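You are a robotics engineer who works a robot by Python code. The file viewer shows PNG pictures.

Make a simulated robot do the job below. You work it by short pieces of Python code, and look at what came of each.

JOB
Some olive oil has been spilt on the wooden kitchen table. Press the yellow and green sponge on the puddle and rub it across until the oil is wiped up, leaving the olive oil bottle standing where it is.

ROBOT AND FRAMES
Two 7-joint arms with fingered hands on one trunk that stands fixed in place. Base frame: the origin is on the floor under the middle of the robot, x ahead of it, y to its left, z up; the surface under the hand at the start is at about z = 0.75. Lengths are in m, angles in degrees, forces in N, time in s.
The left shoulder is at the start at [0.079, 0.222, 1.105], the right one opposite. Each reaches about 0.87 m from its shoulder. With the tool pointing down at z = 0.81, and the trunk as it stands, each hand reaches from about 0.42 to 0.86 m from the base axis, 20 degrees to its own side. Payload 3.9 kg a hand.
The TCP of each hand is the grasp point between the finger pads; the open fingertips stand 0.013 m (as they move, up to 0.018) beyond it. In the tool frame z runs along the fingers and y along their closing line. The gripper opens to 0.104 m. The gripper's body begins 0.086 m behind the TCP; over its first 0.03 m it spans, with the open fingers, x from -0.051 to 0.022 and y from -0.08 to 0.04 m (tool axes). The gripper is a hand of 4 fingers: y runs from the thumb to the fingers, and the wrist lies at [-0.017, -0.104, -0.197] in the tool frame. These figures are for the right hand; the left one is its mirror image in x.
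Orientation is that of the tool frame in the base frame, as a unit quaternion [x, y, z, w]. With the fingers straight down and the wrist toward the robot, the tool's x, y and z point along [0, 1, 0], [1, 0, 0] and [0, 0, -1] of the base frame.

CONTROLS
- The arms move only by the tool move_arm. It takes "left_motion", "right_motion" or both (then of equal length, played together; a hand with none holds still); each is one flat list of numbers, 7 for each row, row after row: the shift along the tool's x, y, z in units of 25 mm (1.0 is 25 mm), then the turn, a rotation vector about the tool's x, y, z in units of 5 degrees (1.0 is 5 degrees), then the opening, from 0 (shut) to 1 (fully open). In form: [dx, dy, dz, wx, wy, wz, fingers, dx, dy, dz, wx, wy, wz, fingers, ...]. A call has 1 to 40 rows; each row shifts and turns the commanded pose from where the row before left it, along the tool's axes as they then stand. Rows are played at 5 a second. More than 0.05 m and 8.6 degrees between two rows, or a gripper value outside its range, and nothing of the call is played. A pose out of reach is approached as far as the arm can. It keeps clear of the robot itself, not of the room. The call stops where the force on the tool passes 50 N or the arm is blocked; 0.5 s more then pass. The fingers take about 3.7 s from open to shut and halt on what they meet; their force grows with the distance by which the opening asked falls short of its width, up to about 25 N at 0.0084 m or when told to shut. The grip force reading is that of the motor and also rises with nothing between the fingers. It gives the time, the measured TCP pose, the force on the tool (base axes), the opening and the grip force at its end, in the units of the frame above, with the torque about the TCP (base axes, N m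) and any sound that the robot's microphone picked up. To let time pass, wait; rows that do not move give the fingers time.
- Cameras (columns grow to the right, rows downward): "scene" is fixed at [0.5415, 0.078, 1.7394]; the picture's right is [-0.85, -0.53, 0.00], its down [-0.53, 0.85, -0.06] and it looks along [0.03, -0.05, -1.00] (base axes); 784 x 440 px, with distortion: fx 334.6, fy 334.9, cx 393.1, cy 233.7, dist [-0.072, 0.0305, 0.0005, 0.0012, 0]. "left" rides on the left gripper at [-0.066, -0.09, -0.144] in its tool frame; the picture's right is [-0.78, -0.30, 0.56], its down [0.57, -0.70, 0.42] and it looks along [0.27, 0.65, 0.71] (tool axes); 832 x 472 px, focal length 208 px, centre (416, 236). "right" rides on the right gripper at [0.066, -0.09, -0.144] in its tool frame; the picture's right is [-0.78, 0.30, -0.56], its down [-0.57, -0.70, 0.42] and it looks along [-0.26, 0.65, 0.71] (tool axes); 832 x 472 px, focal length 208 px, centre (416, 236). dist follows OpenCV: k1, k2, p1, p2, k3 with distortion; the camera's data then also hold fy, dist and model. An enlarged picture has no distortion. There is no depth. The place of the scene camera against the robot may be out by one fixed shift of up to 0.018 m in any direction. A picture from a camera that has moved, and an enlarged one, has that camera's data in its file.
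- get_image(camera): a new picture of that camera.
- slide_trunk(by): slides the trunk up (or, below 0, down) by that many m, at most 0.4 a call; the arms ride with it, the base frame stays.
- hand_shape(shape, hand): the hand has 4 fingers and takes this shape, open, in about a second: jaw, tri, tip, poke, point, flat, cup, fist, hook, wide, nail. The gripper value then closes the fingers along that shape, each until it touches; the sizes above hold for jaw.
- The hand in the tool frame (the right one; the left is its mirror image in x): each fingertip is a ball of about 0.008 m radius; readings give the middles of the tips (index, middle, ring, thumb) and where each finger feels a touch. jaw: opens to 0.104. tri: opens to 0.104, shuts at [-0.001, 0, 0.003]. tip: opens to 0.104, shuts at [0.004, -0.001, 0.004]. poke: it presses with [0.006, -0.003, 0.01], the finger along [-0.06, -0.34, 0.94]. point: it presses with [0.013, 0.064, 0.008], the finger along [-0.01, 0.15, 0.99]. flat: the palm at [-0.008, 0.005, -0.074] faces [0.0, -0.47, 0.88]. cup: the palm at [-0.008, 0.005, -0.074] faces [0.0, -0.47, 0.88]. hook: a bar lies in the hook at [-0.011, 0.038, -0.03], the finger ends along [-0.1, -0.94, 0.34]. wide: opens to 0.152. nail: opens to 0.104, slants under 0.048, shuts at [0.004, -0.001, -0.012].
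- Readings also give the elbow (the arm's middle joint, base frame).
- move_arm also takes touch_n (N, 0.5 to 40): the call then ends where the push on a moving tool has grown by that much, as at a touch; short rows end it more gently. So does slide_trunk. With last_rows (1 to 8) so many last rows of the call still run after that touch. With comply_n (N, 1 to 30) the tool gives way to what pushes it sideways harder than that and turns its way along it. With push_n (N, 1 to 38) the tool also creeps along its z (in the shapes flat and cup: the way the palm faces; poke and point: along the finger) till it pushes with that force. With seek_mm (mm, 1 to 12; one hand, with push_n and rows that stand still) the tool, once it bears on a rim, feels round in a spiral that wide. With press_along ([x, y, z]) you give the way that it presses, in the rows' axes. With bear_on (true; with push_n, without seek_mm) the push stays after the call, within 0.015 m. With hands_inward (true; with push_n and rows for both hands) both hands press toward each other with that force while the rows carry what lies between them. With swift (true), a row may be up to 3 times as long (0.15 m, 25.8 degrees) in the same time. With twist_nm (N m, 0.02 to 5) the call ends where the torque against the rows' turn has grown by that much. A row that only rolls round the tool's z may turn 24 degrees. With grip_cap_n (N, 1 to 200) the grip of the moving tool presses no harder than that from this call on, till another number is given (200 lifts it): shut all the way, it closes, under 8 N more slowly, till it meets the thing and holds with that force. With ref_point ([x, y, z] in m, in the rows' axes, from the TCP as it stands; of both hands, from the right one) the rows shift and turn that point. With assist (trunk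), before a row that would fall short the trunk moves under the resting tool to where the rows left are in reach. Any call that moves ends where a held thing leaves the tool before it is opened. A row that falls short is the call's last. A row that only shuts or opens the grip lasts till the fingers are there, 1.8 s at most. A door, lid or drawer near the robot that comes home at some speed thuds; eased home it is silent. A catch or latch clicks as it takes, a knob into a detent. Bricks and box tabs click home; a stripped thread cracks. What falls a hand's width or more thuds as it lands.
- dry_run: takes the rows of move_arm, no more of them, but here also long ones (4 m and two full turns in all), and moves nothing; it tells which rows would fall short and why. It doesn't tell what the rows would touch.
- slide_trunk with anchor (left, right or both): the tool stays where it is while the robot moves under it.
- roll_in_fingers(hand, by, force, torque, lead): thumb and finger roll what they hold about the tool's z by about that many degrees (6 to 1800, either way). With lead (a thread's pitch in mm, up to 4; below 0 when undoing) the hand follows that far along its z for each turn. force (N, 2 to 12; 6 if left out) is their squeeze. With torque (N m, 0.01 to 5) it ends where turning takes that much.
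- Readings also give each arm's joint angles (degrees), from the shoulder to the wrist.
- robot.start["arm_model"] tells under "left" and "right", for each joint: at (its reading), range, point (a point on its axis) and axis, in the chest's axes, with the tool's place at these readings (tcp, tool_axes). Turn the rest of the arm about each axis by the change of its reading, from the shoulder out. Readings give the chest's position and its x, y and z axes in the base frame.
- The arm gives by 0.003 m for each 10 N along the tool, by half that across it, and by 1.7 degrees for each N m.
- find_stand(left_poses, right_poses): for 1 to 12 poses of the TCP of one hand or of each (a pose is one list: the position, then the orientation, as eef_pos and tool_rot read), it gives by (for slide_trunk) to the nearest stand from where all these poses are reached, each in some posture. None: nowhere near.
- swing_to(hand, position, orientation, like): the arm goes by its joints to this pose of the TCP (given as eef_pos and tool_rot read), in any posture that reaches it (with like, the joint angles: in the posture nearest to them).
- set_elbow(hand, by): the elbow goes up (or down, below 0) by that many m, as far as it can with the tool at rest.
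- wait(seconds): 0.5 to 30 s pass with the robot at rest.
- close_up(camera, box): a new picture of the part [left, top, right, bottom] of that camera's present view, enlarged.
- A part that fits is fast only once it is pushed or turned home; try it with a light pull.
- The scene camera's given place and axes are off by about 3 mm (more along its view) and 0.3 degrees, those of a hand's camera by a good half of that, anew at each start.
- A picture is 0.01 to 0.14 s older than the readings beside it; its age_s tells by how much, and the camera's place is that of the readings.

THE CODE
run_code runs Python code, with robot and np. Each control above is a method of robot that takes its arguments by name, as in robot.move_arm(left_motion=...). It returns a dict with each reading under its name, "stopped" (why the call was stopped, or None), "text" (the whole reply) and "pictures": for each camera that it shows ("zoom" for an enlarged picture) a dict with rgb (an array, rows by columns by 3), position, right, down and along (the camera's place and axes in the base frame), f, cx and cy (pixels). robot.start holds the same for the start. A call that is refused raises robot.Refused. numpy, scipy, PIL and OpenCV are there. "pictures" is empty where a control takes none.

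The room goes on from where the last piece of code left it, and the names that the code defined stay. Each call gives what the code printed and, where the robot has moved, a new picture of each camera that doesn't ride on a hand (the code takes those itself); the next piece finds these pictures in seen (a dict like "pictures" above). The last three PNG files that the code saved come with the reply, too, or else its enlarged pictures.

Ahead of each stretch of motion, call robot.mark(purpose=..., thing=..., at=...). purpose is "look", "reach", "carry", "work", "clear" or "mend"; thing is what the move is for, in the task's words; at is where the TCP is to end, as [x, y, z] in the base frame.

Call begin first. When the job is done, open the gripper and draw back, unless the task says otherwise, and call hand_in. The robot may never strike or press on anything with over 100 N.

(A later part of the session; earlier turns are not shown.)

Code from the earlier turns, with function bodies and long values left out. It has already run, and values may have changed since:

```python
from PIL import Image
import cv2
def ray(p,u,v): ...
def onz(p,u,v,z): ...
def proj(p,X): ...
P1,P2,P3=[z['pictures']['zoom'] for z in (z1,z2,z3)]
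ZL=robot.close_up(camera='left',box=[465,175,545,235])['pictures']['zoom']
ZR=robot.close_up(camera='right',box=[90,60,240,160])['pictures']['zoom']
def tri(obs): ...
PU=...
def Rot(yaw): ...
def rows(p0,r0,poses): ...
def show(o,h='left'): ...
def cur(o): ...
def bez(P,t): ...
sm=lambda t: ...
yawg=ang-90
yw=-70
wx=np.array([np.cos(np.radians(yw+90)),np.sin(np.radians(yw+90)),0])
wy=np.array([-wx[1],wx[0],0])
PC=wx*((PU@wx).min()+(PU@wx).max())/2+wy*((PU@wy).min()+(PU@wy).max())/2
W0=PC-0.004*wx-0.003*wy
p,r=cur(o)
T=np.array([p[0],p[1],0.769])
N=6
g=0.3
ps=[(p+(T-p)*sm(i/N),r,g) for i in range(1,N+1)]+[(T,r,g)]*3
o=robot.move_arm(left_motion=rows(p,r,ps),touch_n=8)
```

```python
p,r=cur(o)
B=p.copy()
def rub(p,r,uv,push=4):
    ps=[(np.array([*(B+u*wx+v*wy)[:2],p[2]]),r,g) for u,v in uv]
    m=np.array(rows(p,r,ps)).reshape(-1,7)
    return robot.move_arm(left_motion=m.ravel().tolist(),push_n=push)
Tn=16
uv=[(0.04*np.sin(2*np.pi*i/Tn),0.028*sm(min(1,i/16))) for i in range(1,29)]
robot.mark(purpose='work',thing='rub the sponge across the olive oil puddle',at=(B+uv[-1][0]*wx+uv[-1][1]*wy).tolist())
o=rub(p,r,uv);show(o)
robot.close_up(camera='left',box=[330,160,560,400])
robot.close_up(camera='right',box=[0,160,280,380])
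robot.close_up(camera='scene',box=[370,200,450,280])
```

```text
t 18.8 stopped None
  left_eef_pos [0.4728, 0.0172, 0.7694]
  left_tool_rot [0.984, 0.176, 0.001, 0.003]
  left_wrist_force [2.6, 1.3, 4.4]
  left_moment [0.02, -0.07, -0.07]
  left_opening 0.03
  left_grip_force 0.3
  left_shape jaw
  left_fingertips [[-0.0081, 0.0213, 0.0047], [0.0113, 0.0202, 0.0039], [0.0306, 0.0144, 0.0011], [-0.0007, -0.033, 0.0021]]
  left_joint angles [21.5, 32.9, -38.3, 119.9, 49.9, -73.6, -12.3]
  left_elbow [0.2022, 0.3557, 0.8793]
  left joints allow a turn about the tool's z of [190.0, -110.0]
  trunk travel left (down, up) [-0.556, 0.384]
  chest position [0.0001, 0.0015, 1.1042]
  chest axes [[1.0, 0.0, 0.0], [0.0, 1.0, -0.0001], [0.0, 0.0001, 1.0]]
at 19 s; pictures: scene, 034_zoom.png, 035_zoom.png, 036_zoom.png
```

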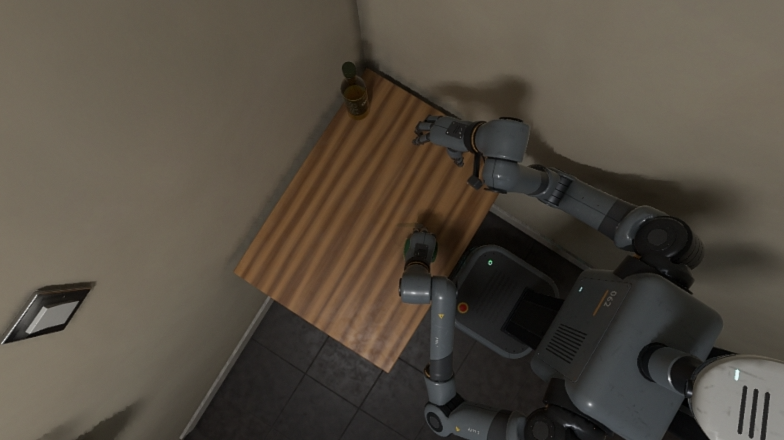

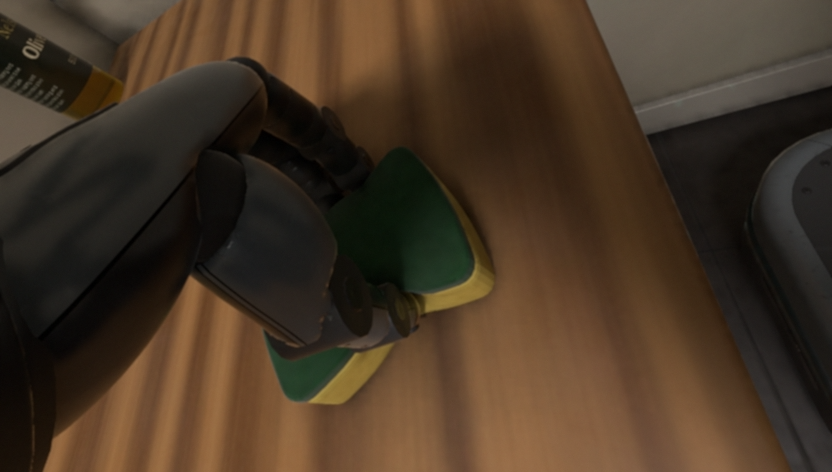

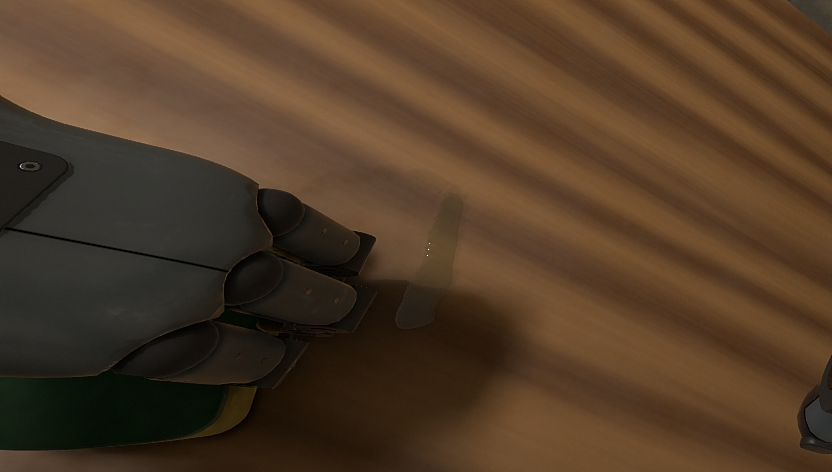

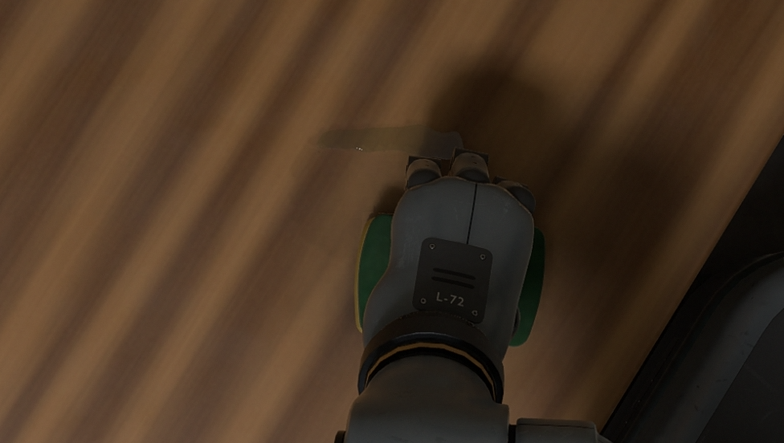

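```python
def topview(p,shift=(0,0,0),S=3000,half=(0.14,0.1)):
    us=np.arange(-half[0],half[0],1/S);vs=np.arange(half[1],-half[1],-1/S)
    U,V=np.meshgrid(us,vs)
    X=np.array([B[0],B[1],0.75])+U[...,None]*wx+V[...,None]*wy-np.array(shift)-p['position']
    zc=X@p['along']
    mx=(p['cx']+p['f']*(X@p['right'])/zc).astype(np.float32);my=(p['cy']+p['f']*(X@p['down'])/zc).astype(np.float32)
    return cv2.remap(p['rgb'],mx,my,cv2.INTER_LINEAR)
def grid(im,S=3000,half=(0.14,0.1)):
    im=im.copy()
    for u in np.arange(-0.12,0.121,0.04):
        for v in np.arange(-0.08,0.081,0.04):
            cv2.circle(im,(int((u+half[0])*S),int((half[1]-v)*S)),2 if abs(u)+abs(v)>1e-6 else 5,(255,0,0),-1)
    return im
def chroma(im,s=3):
    f=cv2.GaussianBlur(im.astype(np.float32),(0,0),s)+1
    c=f[...,1]/f[...,0]; m=np.median(c)
    return np.repeat(np.clip(128+(c-m)*1200,0,255).astype(np.uint8)[...,None],3,2)
SH=(-0.006,0.009,0)
Z=robot.close_up(camera='scene',box=[370,200,450,280])['pictures']['zoom']
a=topview(P3,SH);b=topview(Z,SH)
br=lambda x:np.clip(x*1.8,0,255).astype(np.uint8)
Image.fromarray(np.vstack([np.hstack([grid(br(a)),grid(br(b))]),np.hstack([grid(chroma(a)),grid(chroma(b))])])).save('t.png')
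```

```text
at 19 s; pictures: t.png
```

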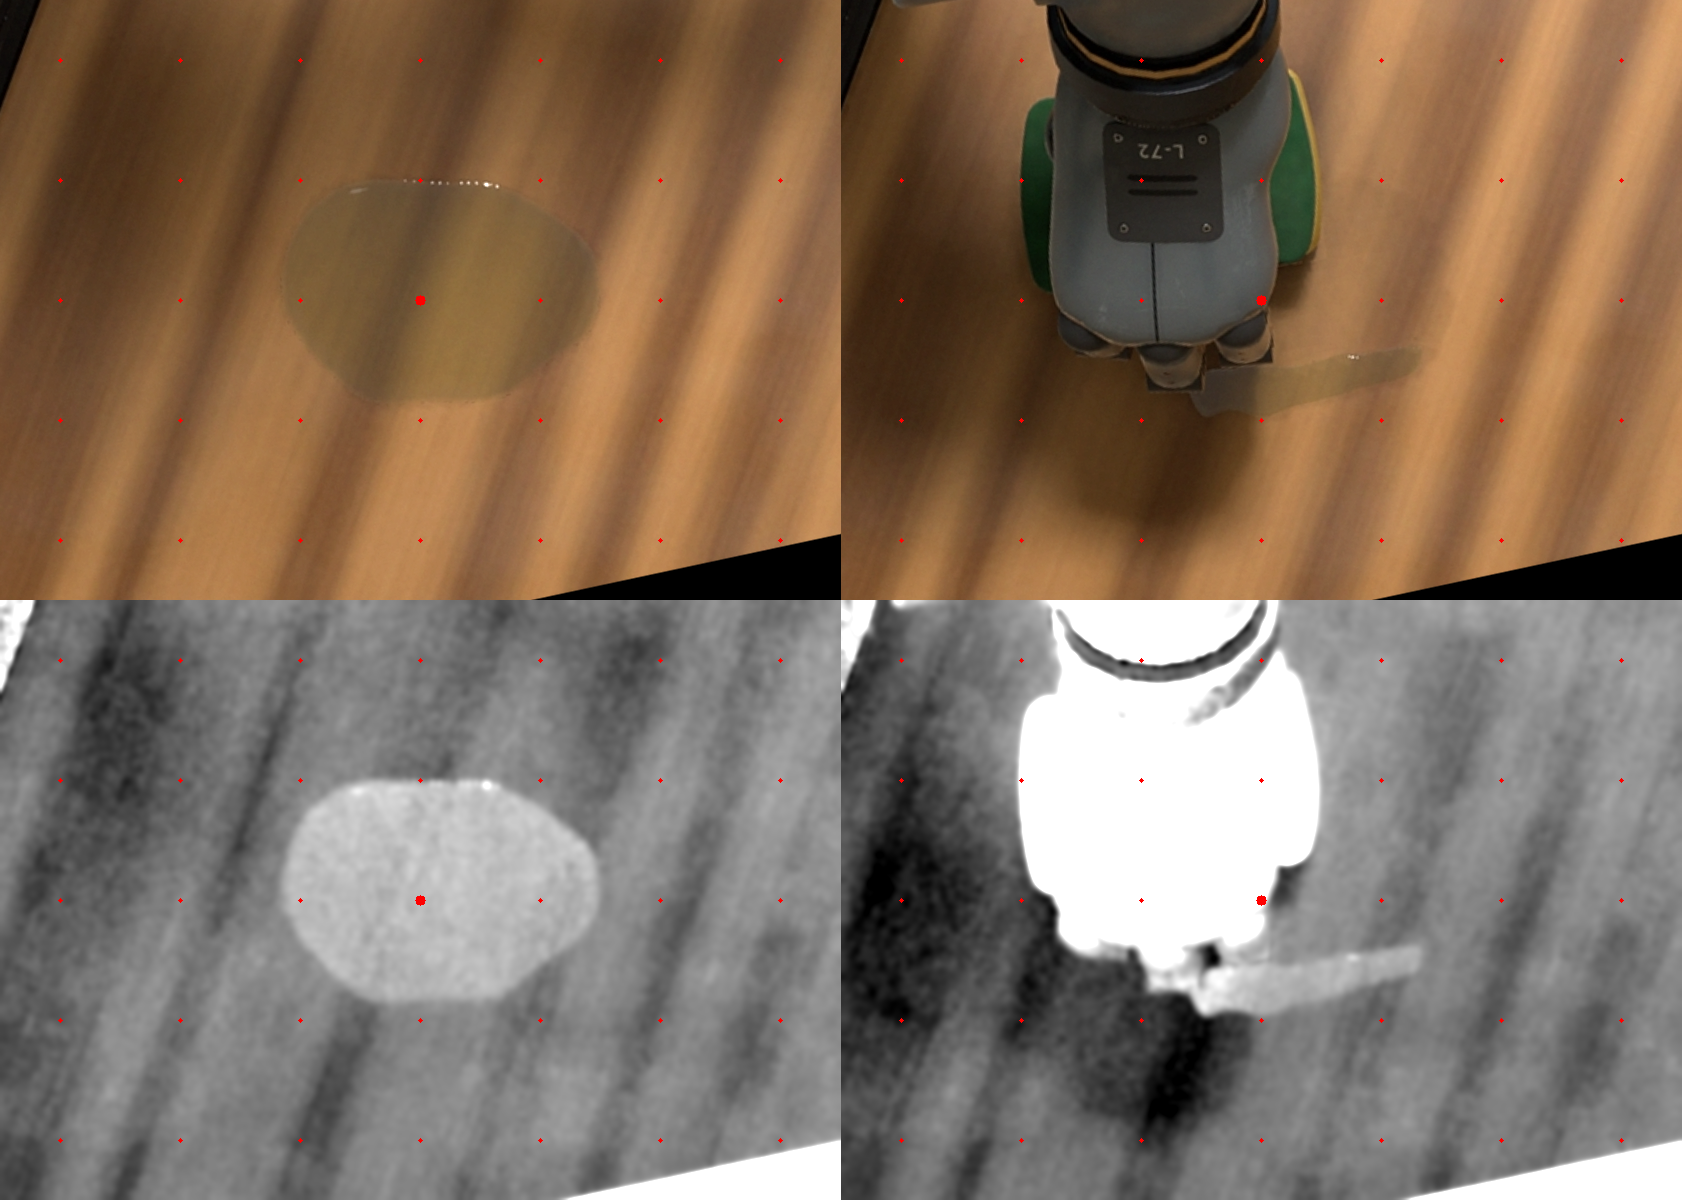

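```python
p,r=cur(o)
u0,v0=(p-B)@wx,(p-B)@wy;print(u0,v0)
uv=[(0.002-0.04*np.cos(2*np.pi*i/Tn),v0+(-0.032-v0)*sm(min(1,i/22))) for i in range(1,41)]
robot.mark(purpose='work',thing='rub the sponge across the olive oil puddle',at=(B+uv[-1][0]*wx+uv[-1][1]*wy).tolist())
o=rub(p,r,uv);show(o)
def check():
    global Z,ZL,ZR
    Z=robot.close_up(camera='scene',box=[370,200,450,280])['pictures']['zoom']
    ZL=robot.close_up(camera='left',box=[330,160,620,440])['pictures']['zoom']
    ZR=robot.close_up(camera='right',box=[0,160,280,380])['pictures']['zoom']
    b=topview(Z,SH);c=topview(ZL)
    Image.fromarray(np.vstack([np.hstack([grid(br(b)),grid(br(c))]),np.hstack([grid(chroma(b)),grid(chroma(c))])])).save('t.png')
    Image.fromarray(ZL['rgb']).save('l.png');Image.fromarray(ZR['rgb']).save('r.png')
check()
```

```text
-0.03795978567696806 0.026692783132499433
t 27.2 stopped None
  left_eef_pos [0.5652, -0.011, 0.7705]
  left_tool_rot [0.984, 0.176, -0.001, 0.002]
  left_wrist_force [-2.8, -0.7, 4.1]
  left_moment [0.05, 0.04, 0.03]
  left_opening 0.0306
  left_grip_force 0.3
  left_shape jaw
  left_fingertips [[-0.0081, 0.0213, 0.0047], [0.0114, 0.0187, 0.0046], [0.0306, 0.0144, 0.0011], [-0.0003, -0.0343, 0.0026]]
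  left_joint angles [36.6, 25.4, -39.4, 97.2, 55.9, -70.5, -18.2]
  left_elbow [0.275, 0.307, 0.9032]
  left joints allow a turn about the tool's z of [100.0, -130.0]
  trunk travel left (down, up) [-0.556, 0.384]
  chest position [-0.0013, 0.0004, 1.1022]
  chest axes [[1.0, 0.0001, 0.0006], [-0.0001, 1.0, 0.0001], [-0.0006, -0.0001, 1.0]]
at 27 s; pictures: scene, t.png, l.png, r.png
```

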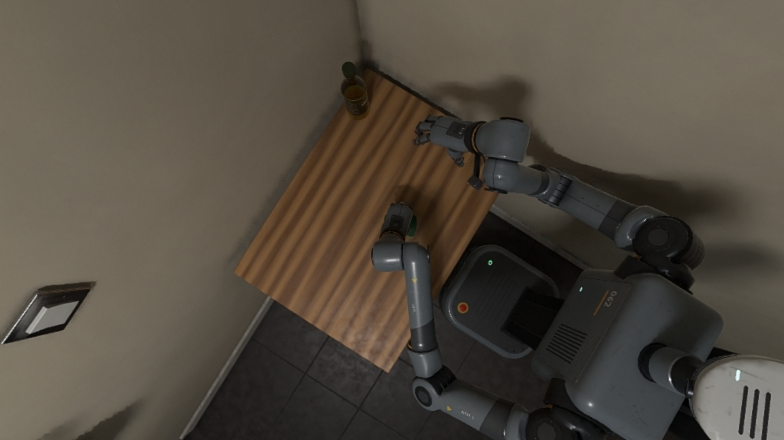

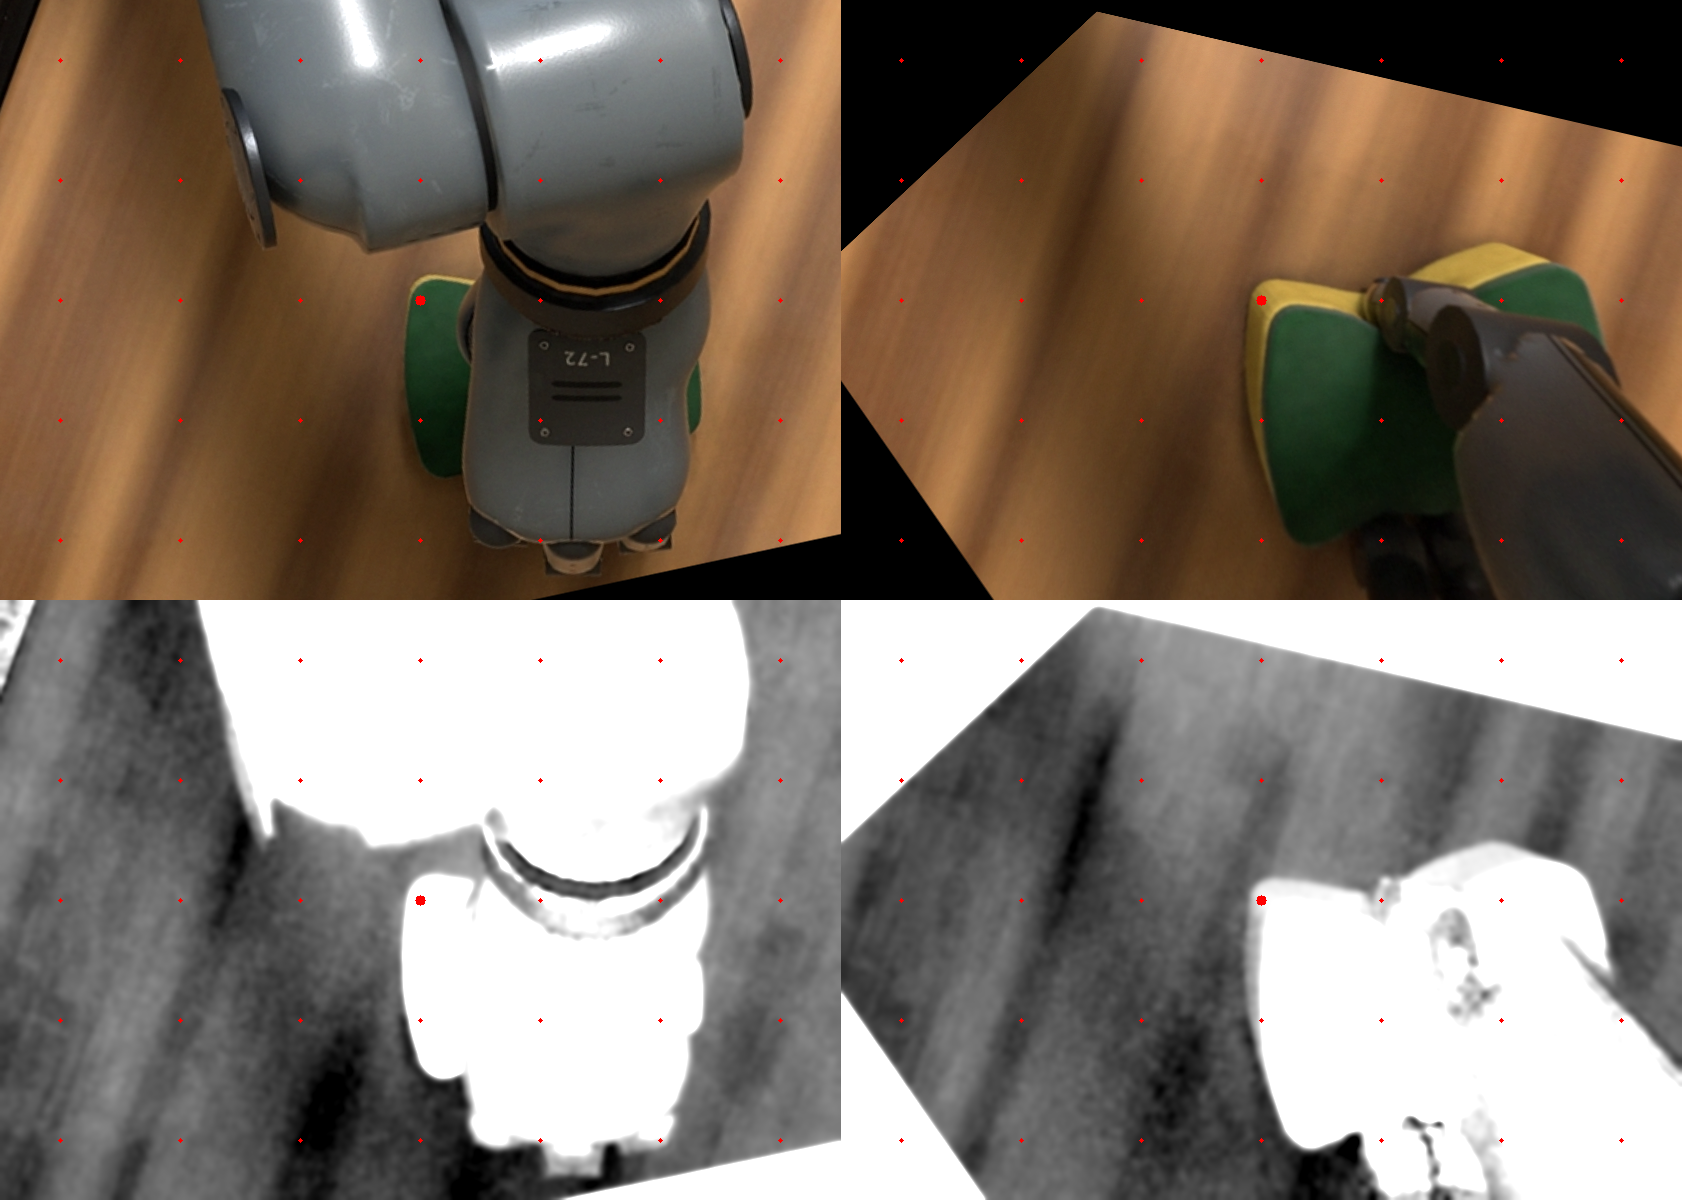

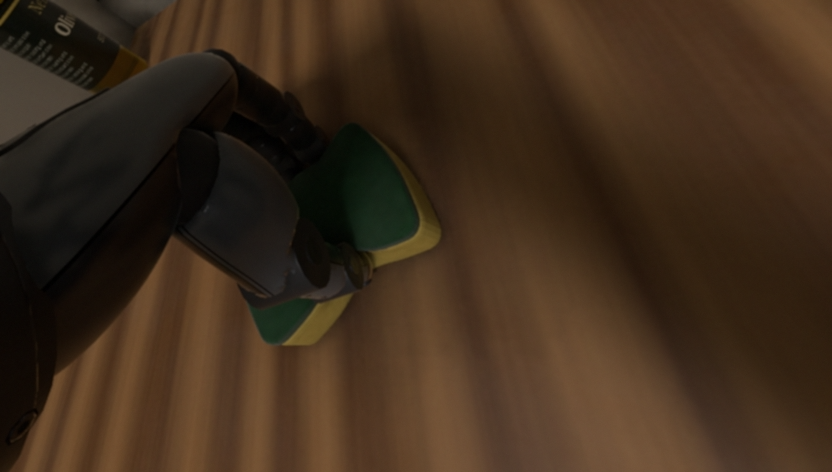

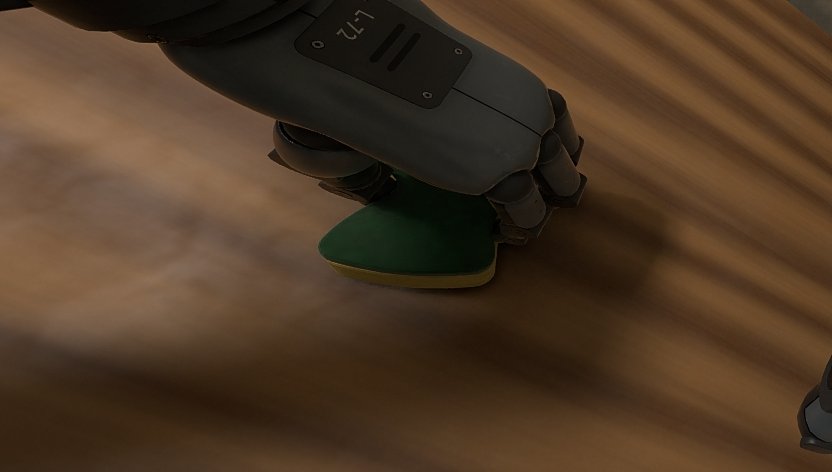

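```python
def avg(cam,box,n=6):
    ps=[robot.close_up(camera=cam,box=box)['pictures']['zoom'] for _ in range(n)]
    q=dict(ps[0]);q['rgb']=np.mean([x['rgb'].astype(np.float32) for x in ps],0);return q
def topxy(p,shift=(0,0,0),S=3000,half=(0.14,0.12)):
    xs=np.arange(-half[0],half[0],1/S);ys=np.arange(half[1],-half[1],-1/S)
    U,V=np.meshgrid(xs,ys)
    X=np.stack([B[0]+U,B[1]+V,0*U+0.75],-1)-np.array(shift)-p['position']
    zc=X@p['along']
    mx=(p['cx']+p['f']*(X@p['right'])/zc).astype(np.float32);my=(p['cy']+p['f']*(X@p['down'])/zc).astype(np.float32)
    return cv2.remap(p['rgb'].astype(np.float32),mx,my,cv2.INTER_LINEAR)
def enh(t):
    l=np.log(cv2.GaussianBlur(t.mean(2),(0,0),2)+1)
    d=l-cv2.GaussianBlur(l,(1,121),0,sigmaY=22)
    return np.repeat(np.clip(128+d*3000,0,255).astype(np.uint8)[...,None],3,2)
tl=topxy(avg('left',[330,160,620,440],3));tr=topxy(avg('right',[0,160,280,380],3));t0=topxy(P3,SH)
Image.fromarray(np.vstack([np.hstack([br(t) for t in (t0,tl,tr)]),np.hstack([enh(t) for t in (t0,tl,tr)])])).resize((1890,1080)).save('t.png')
```

```text
at 27 s; pictures: t.png
```

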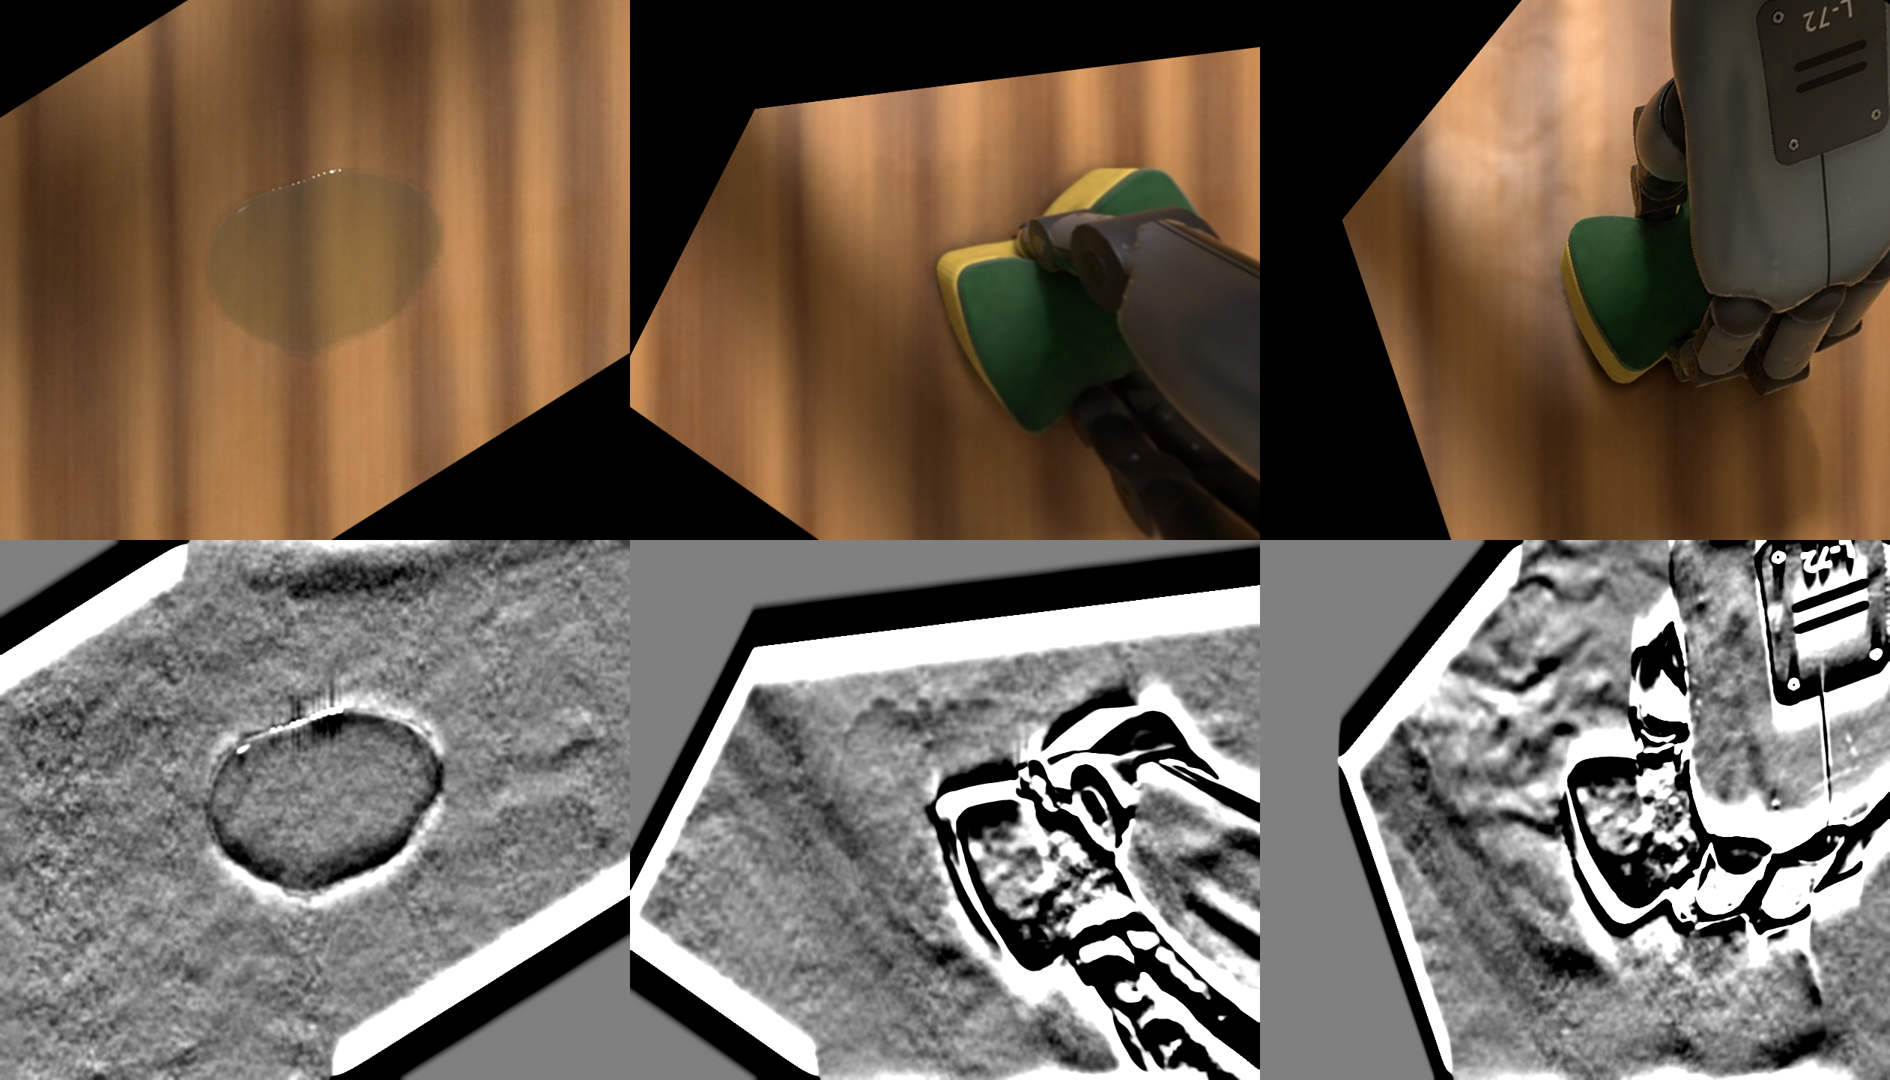

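```python
p,r=cur(o)
u0,v0=(p-B)@wx,(p-B)@wy;print(u0,v0)
uv=[(0.001+0.04*np.cos(2*np.pi*3*i/40),v0+(0.03-v0)*np.sin(np.pi/2*min(1,i/34))) for i in range(1,41)]
robot.mark(purpose='work',thing='rub the sponge across the last film of olive oil',at=(B+uv[-1][0]*wx+uv[-1][1]*wy).tolist())
o=rub(p,r,uv);show(o)
tl=topxy(avg('left',[330,130,620,410],1));tr=topxy(avg('right',[0,160,280,380],1));ts=topxy(avg('scene',[370,200,450,280],1),SH)
Image.fromarray(np.vstack([np.hstack([br(t) for t in (ts,tl,tr)]),np.hstack([enh(t) for t in (ts,tl,tr)])])).resize((1890,1080)).save('t.png')
```

```text
0.03922284444186606 -0.031409210016954986
t 35.6 stopped None
  left_eef_pos [0.5458, 0.0478, 0.7698]
  left_tool_rot [0.984, 0.176, -0.002, 0.003]
  left_wrist_force [-2.3, -1.2, 3.4]
  left_moment [0.01, 0.03, 0.03]
  left_opening 0.0298
  left_grip_force 0.5
  left_shape jaw
  left_fingertips [[-0.0081, 0.0213, 0.0047], [0.0109, 0.0199, 0.0056], [0.0306, 0.0144, 0.0011], [-0.0029, -0.0342, 0.0028]]
  left_joint angles [30.5, 34.0, -35.7, 105.6, 60.4, -71.0, -20.6]
  left_elbow [0.2449, 0.3548, 0.9032]
  left joints allow a turn about the tool's z of [170.0, -130.0]
  trunk travel left (down, up) [-0.556, 0.384]
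  chest position [-0.0014, 0.0003, 1.1022]
  chest axes [[1.0, 0.0, 0.0007], [0.0, 1.0, 0.0002], [-0.0007, -0.0002, 1.0]]
at 36 s; pictures: scene, t.png
```

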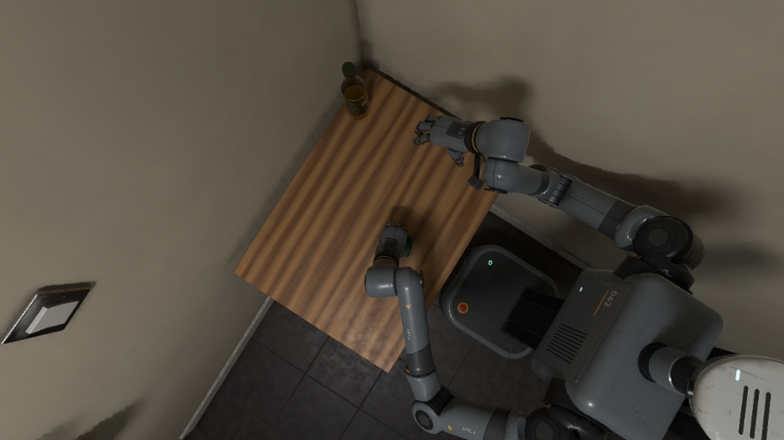

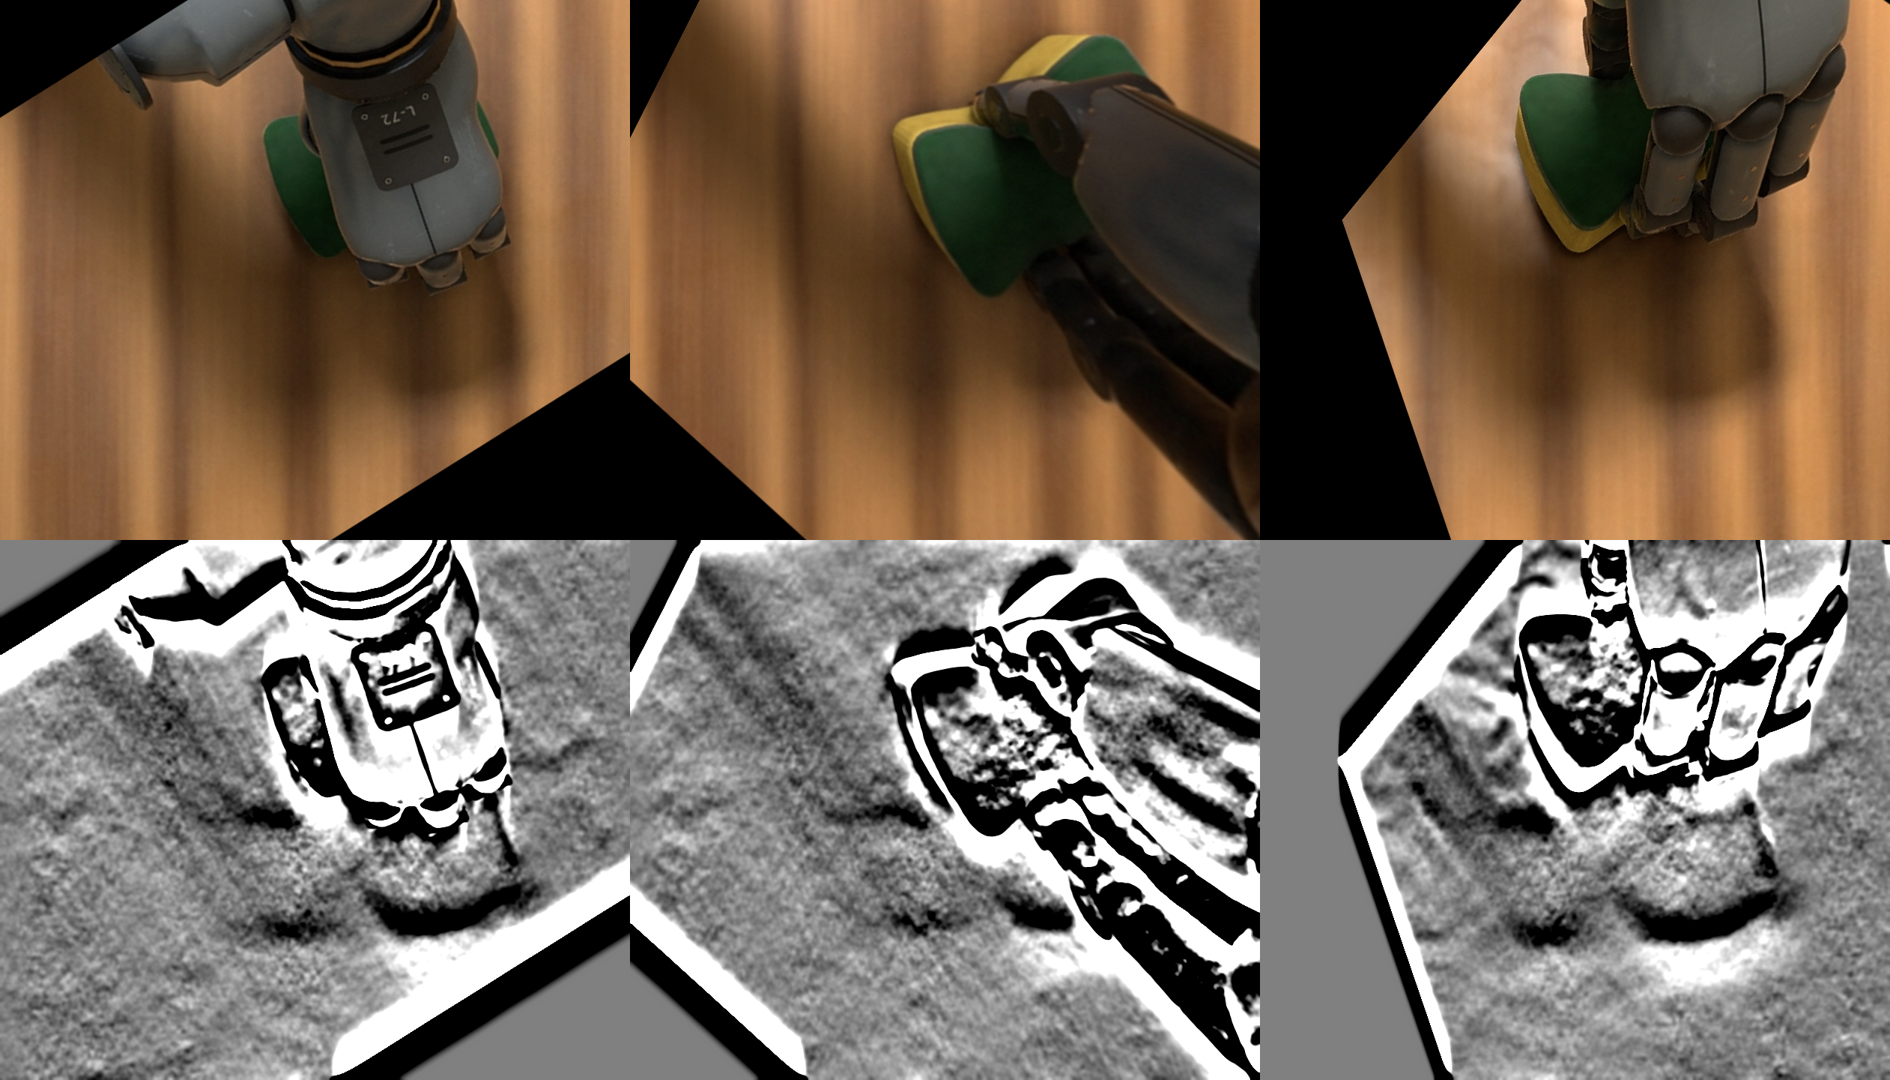

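```python
p,r=cur(o)
T=np.array([0.701,0.184,0.773])
yb=-76
N=16
ps=[(bez([p,p+[0,0,0.075],T+[0,0,0.075],T],sm(i/N)),Rot(yw+(yb-yw)*sm(i/N)),g) for i in range(1,N+1)]
mm=rows(p,r,ps)
d=robot.dry_run(left_motion=mm)['text'];print(d)
if d.startswith('every row'):
    robot.mark(purpose='carry',thing='yellow and green sponge back to its place',at=T.tolist())
    o=robot.move_arm(left_motion=mm);show(o)
    Zs=avg('scene',[370,200,450,280],1);Zr=avg('right',[0,160,280,380],1)
    ts=topxy(Zs,SH);tr=topxy(Zr)
    Image.fromarray(np.vstack([np.hstack([br(t) for t in (t0,ts,tr)]),np.hstack([enh(t) for t in (t0,ts,tr)])])).resize((1890,1080)).save('t.png')
    Image.fromarray(robot.close_up(camera='right',box=[60,20,270,170])['pictures']['zoom']['rgb']).save('r.png')
```

```text
every row is in reach
left fingertips at the last pose, as now bent (base frame): [[0.699, 0.161, 0.768], [0.718, 0.166, 0.768], [0.736, 0.176, 0.772], [0.693, 0.216, 0.77]]
t 39.0 stopped None
  left_eef_pos [0.7027, 0.1836, 0.7749]
  left_tool_rot [0.993, 0.122, 0.002, -0.001]
  left_wrist_force [-0.9, -0.1, 2.1]
  left_moment [0.02, 0.03, 0.01]
  left_opening 0.0295
  left_grip_force 0.7
  left_shape jaw
  left_fingertips [[-0.0081, 0.0213, 0.0047], [0.0109, 0.0199, 0.0056], [0.0306, 0.0144, 0.0011], [-0.0007, -0.0336, 0.0037]]
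  left_joint angles [57.0, 29.0, -28.9, 48.0, 80.1, -76.9, -64.2]
  left_elbow [0.3415, 0.3027, 0.996]
  left joints allow a turn about the tool's z of [10.0, -170.0]
  trunk travel left (down, up) [-0.556, 0.384]
  chest position [-0.001, 0.0003, 1.1023]
  chest axes [[1.0, -0.0001, 0.0003], [0.0001, 1.0, 0.0002], [-0.0003, -0.0002, 1.0]]
at 39 s; pictures: scene, t.png, r.png
```

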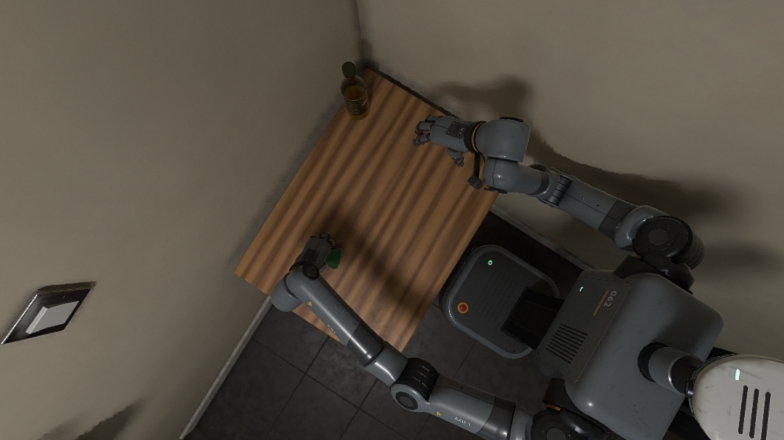

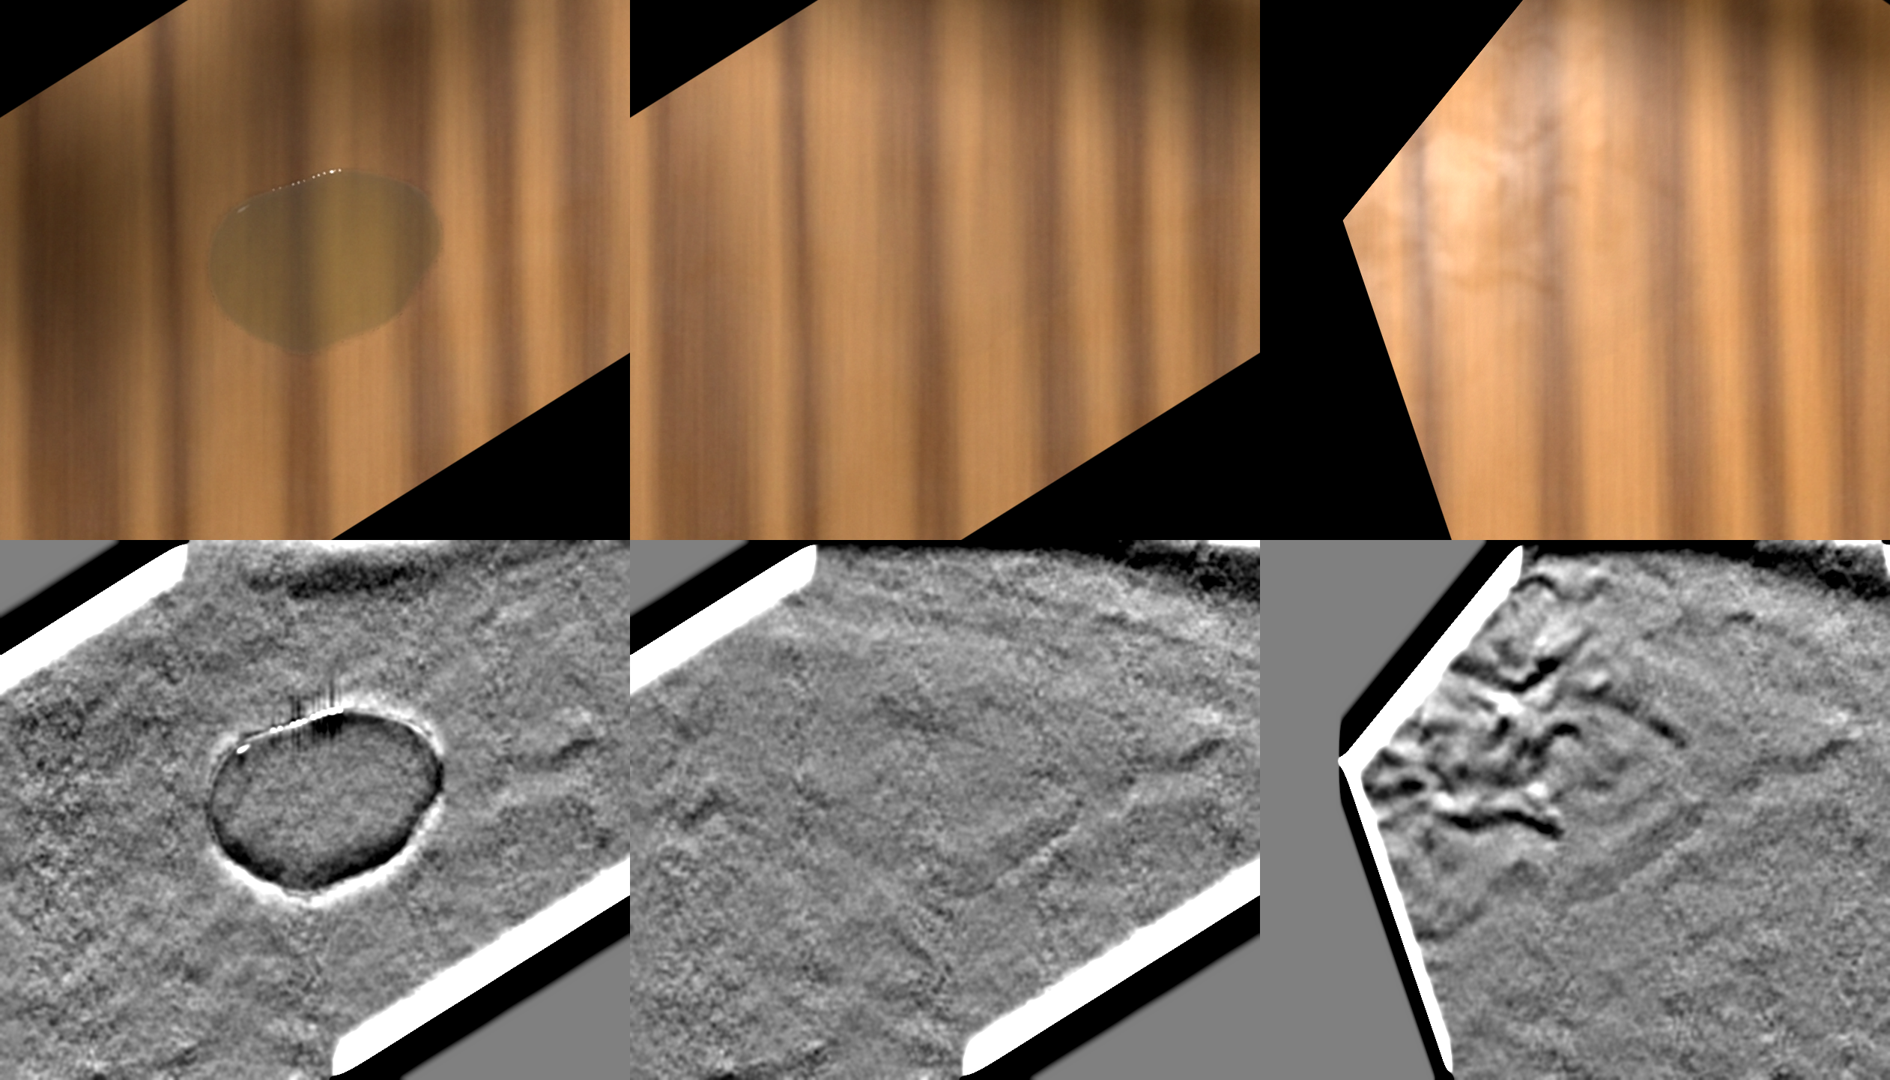

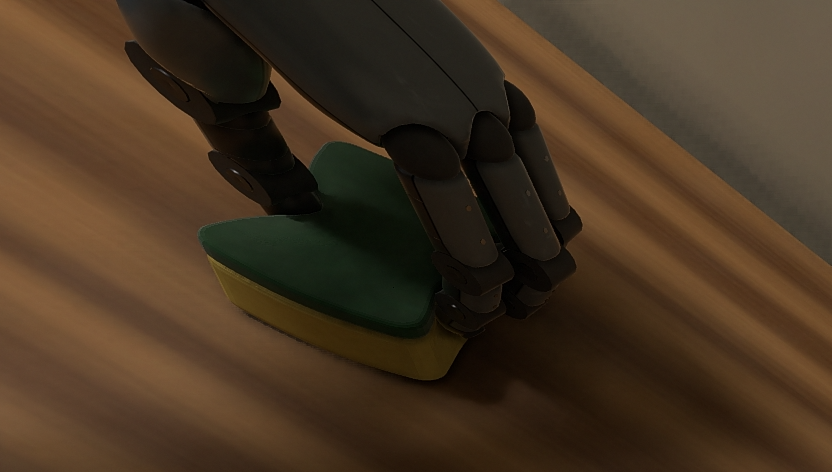

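```python
p,r=cur(o)
E=np.array([0.60,0.27,0.95])
robot.mark(purpose='clear',thing='yellow and green sponge',at=E.tolist())
o=robot.move_arm(left_motion=[0,0,0,0,0,0,0.9]);show(o)
if o['left_opening']>0.078:
    p,r=cur(o);N=12
    ps=[(bez([p,p+[0,0,0.1],p+[0,0,0.14],E],sm(i/N)),Rot(yb+(-50-yb)*sm(max(0,(i-3)/(N-3)))),1.0) for i in range(1,N+1)]
    o=robot.move_arm(left_motion=rows(p,r,ps));show(o)
robot.close_up(camera='scene',box=[290,215,360,285])
robot.close_up(camera='scene',box=[370,200,450,280])
robot.close_up(camera='right',box=[0,30,520,380])
```

```text
t 40.3 stopped None
  left_eef_pos [0.7026, 0.1835, 0.7729]
  left_tool_rot [0.993, 0.122, 0.002, -0.001]
  left_wrist_force [0.1, 0.2, -0.5]
  left_mean force [-0.08, -0.04, 0.9]
  left_moment [-0.04, 0.0, -0.01]
  left_opening 0.0905
  left_grip_force 0.0
  left_shape jaw
  left_fingertips [[-0.0128, 0.0535, 0.0031], [0.0105, 0.0555, 0.0035], [0.0345, 0.0547, 0.0003], [0.0, -0.0561, 0.0021]]
  left_joint angles [57.0, 28.9, -28.9, 47.8, 80.1, -76.9, -64.3]
  left_elbow [0.3415, 0.3027, 0.996]
  left joints allow a turn about the tool's z of [10.0, -170.0]
  trunk travel left (down, up) [-0.556, 0.384]
  chest position [-0.0005, 0.0007, 1.1029]
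  chest axes [[1.0, 0.0, -0.0003], [0.0, 1.0, 0.0], [0.0003, 0.0, 1.0]]
t 43.1 stopped None
  left_eef_pos [0.5986, 0.2701, 0.9494]
  left_tool_rot [0.94, 0.341, 0.001, -0.001]
  left_wrist_force [-0.7, 0.1, 0.0]
  left_moment [0.01, 0.02, -0.03]
  left_opening 0.1039
  left_grip_force 0.1
  left_shape jaw
  left_fingertips [[-0.0113, 0.06, 0.0035], [0.0104, 0.0598, 0.0043], [0.0342, 0.0604, 0.0006], [0.0005, -0.0598, 0.0005]]
  left_joint angles [34.8, 56.3, -9.9, 103.4, 80.2, -84.7, -16.7]
  left_elbow [0.2332, 0.4432, 0.9967]
  left joints allow a turn about the tool's z of [150.0, -180.0]
  trunk travel left (down, up) [-0.556, 0.384]
  chest position [-0.0004, -0.0013, 1.1012]
  chest axes [[1.0, 0.0, 0.0], [0.0, 1.0, -0.0002], [0.0, 0.0002, 1.0]]
at 43 s; pictures: scene, 063_zoom.png, 064_zoom.png, 065_zoom.png
```

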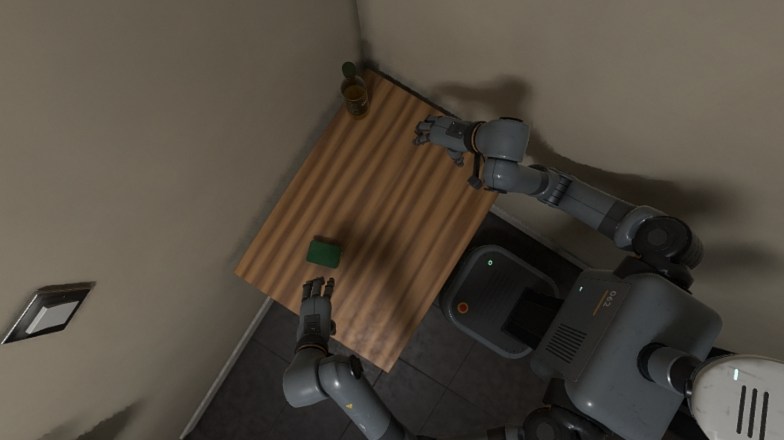

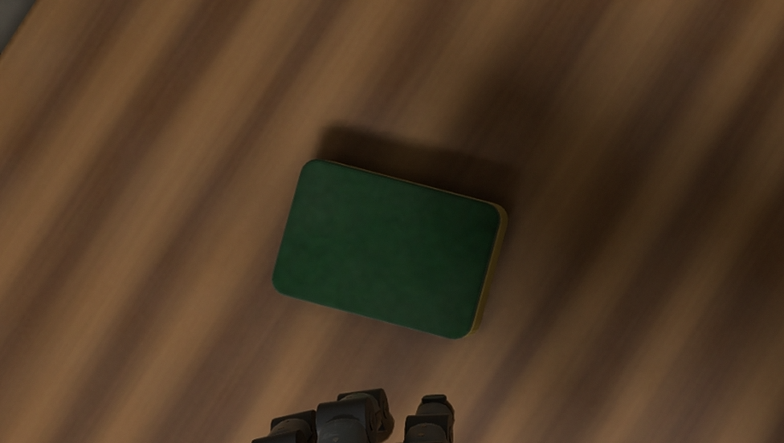

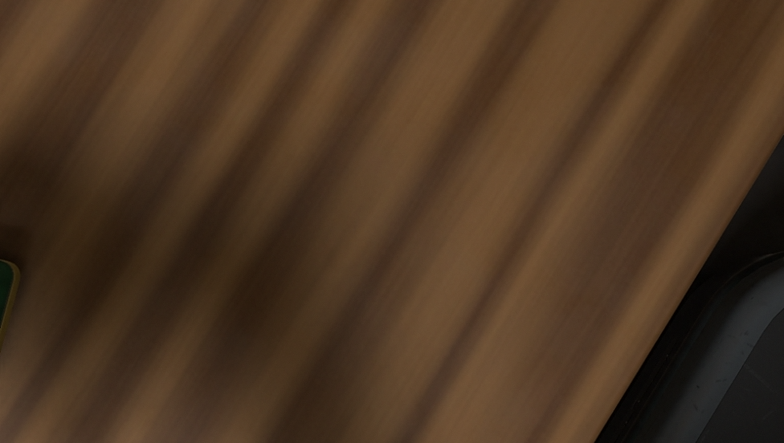

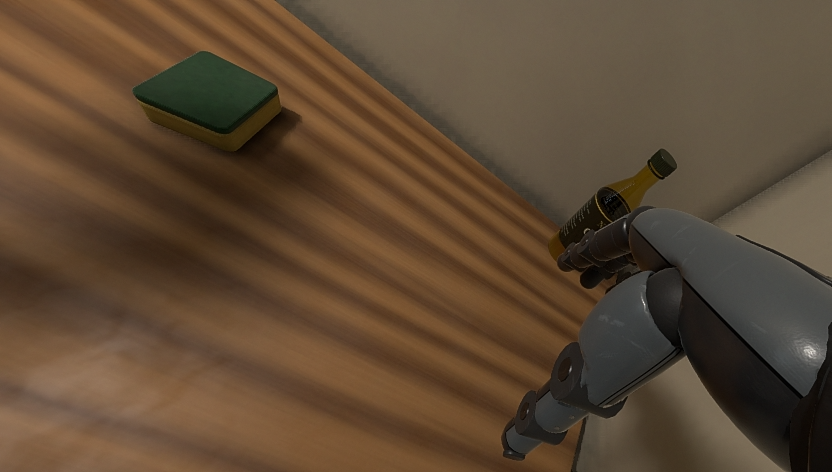

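Request:
hand_in()

```text
Handed in.
```

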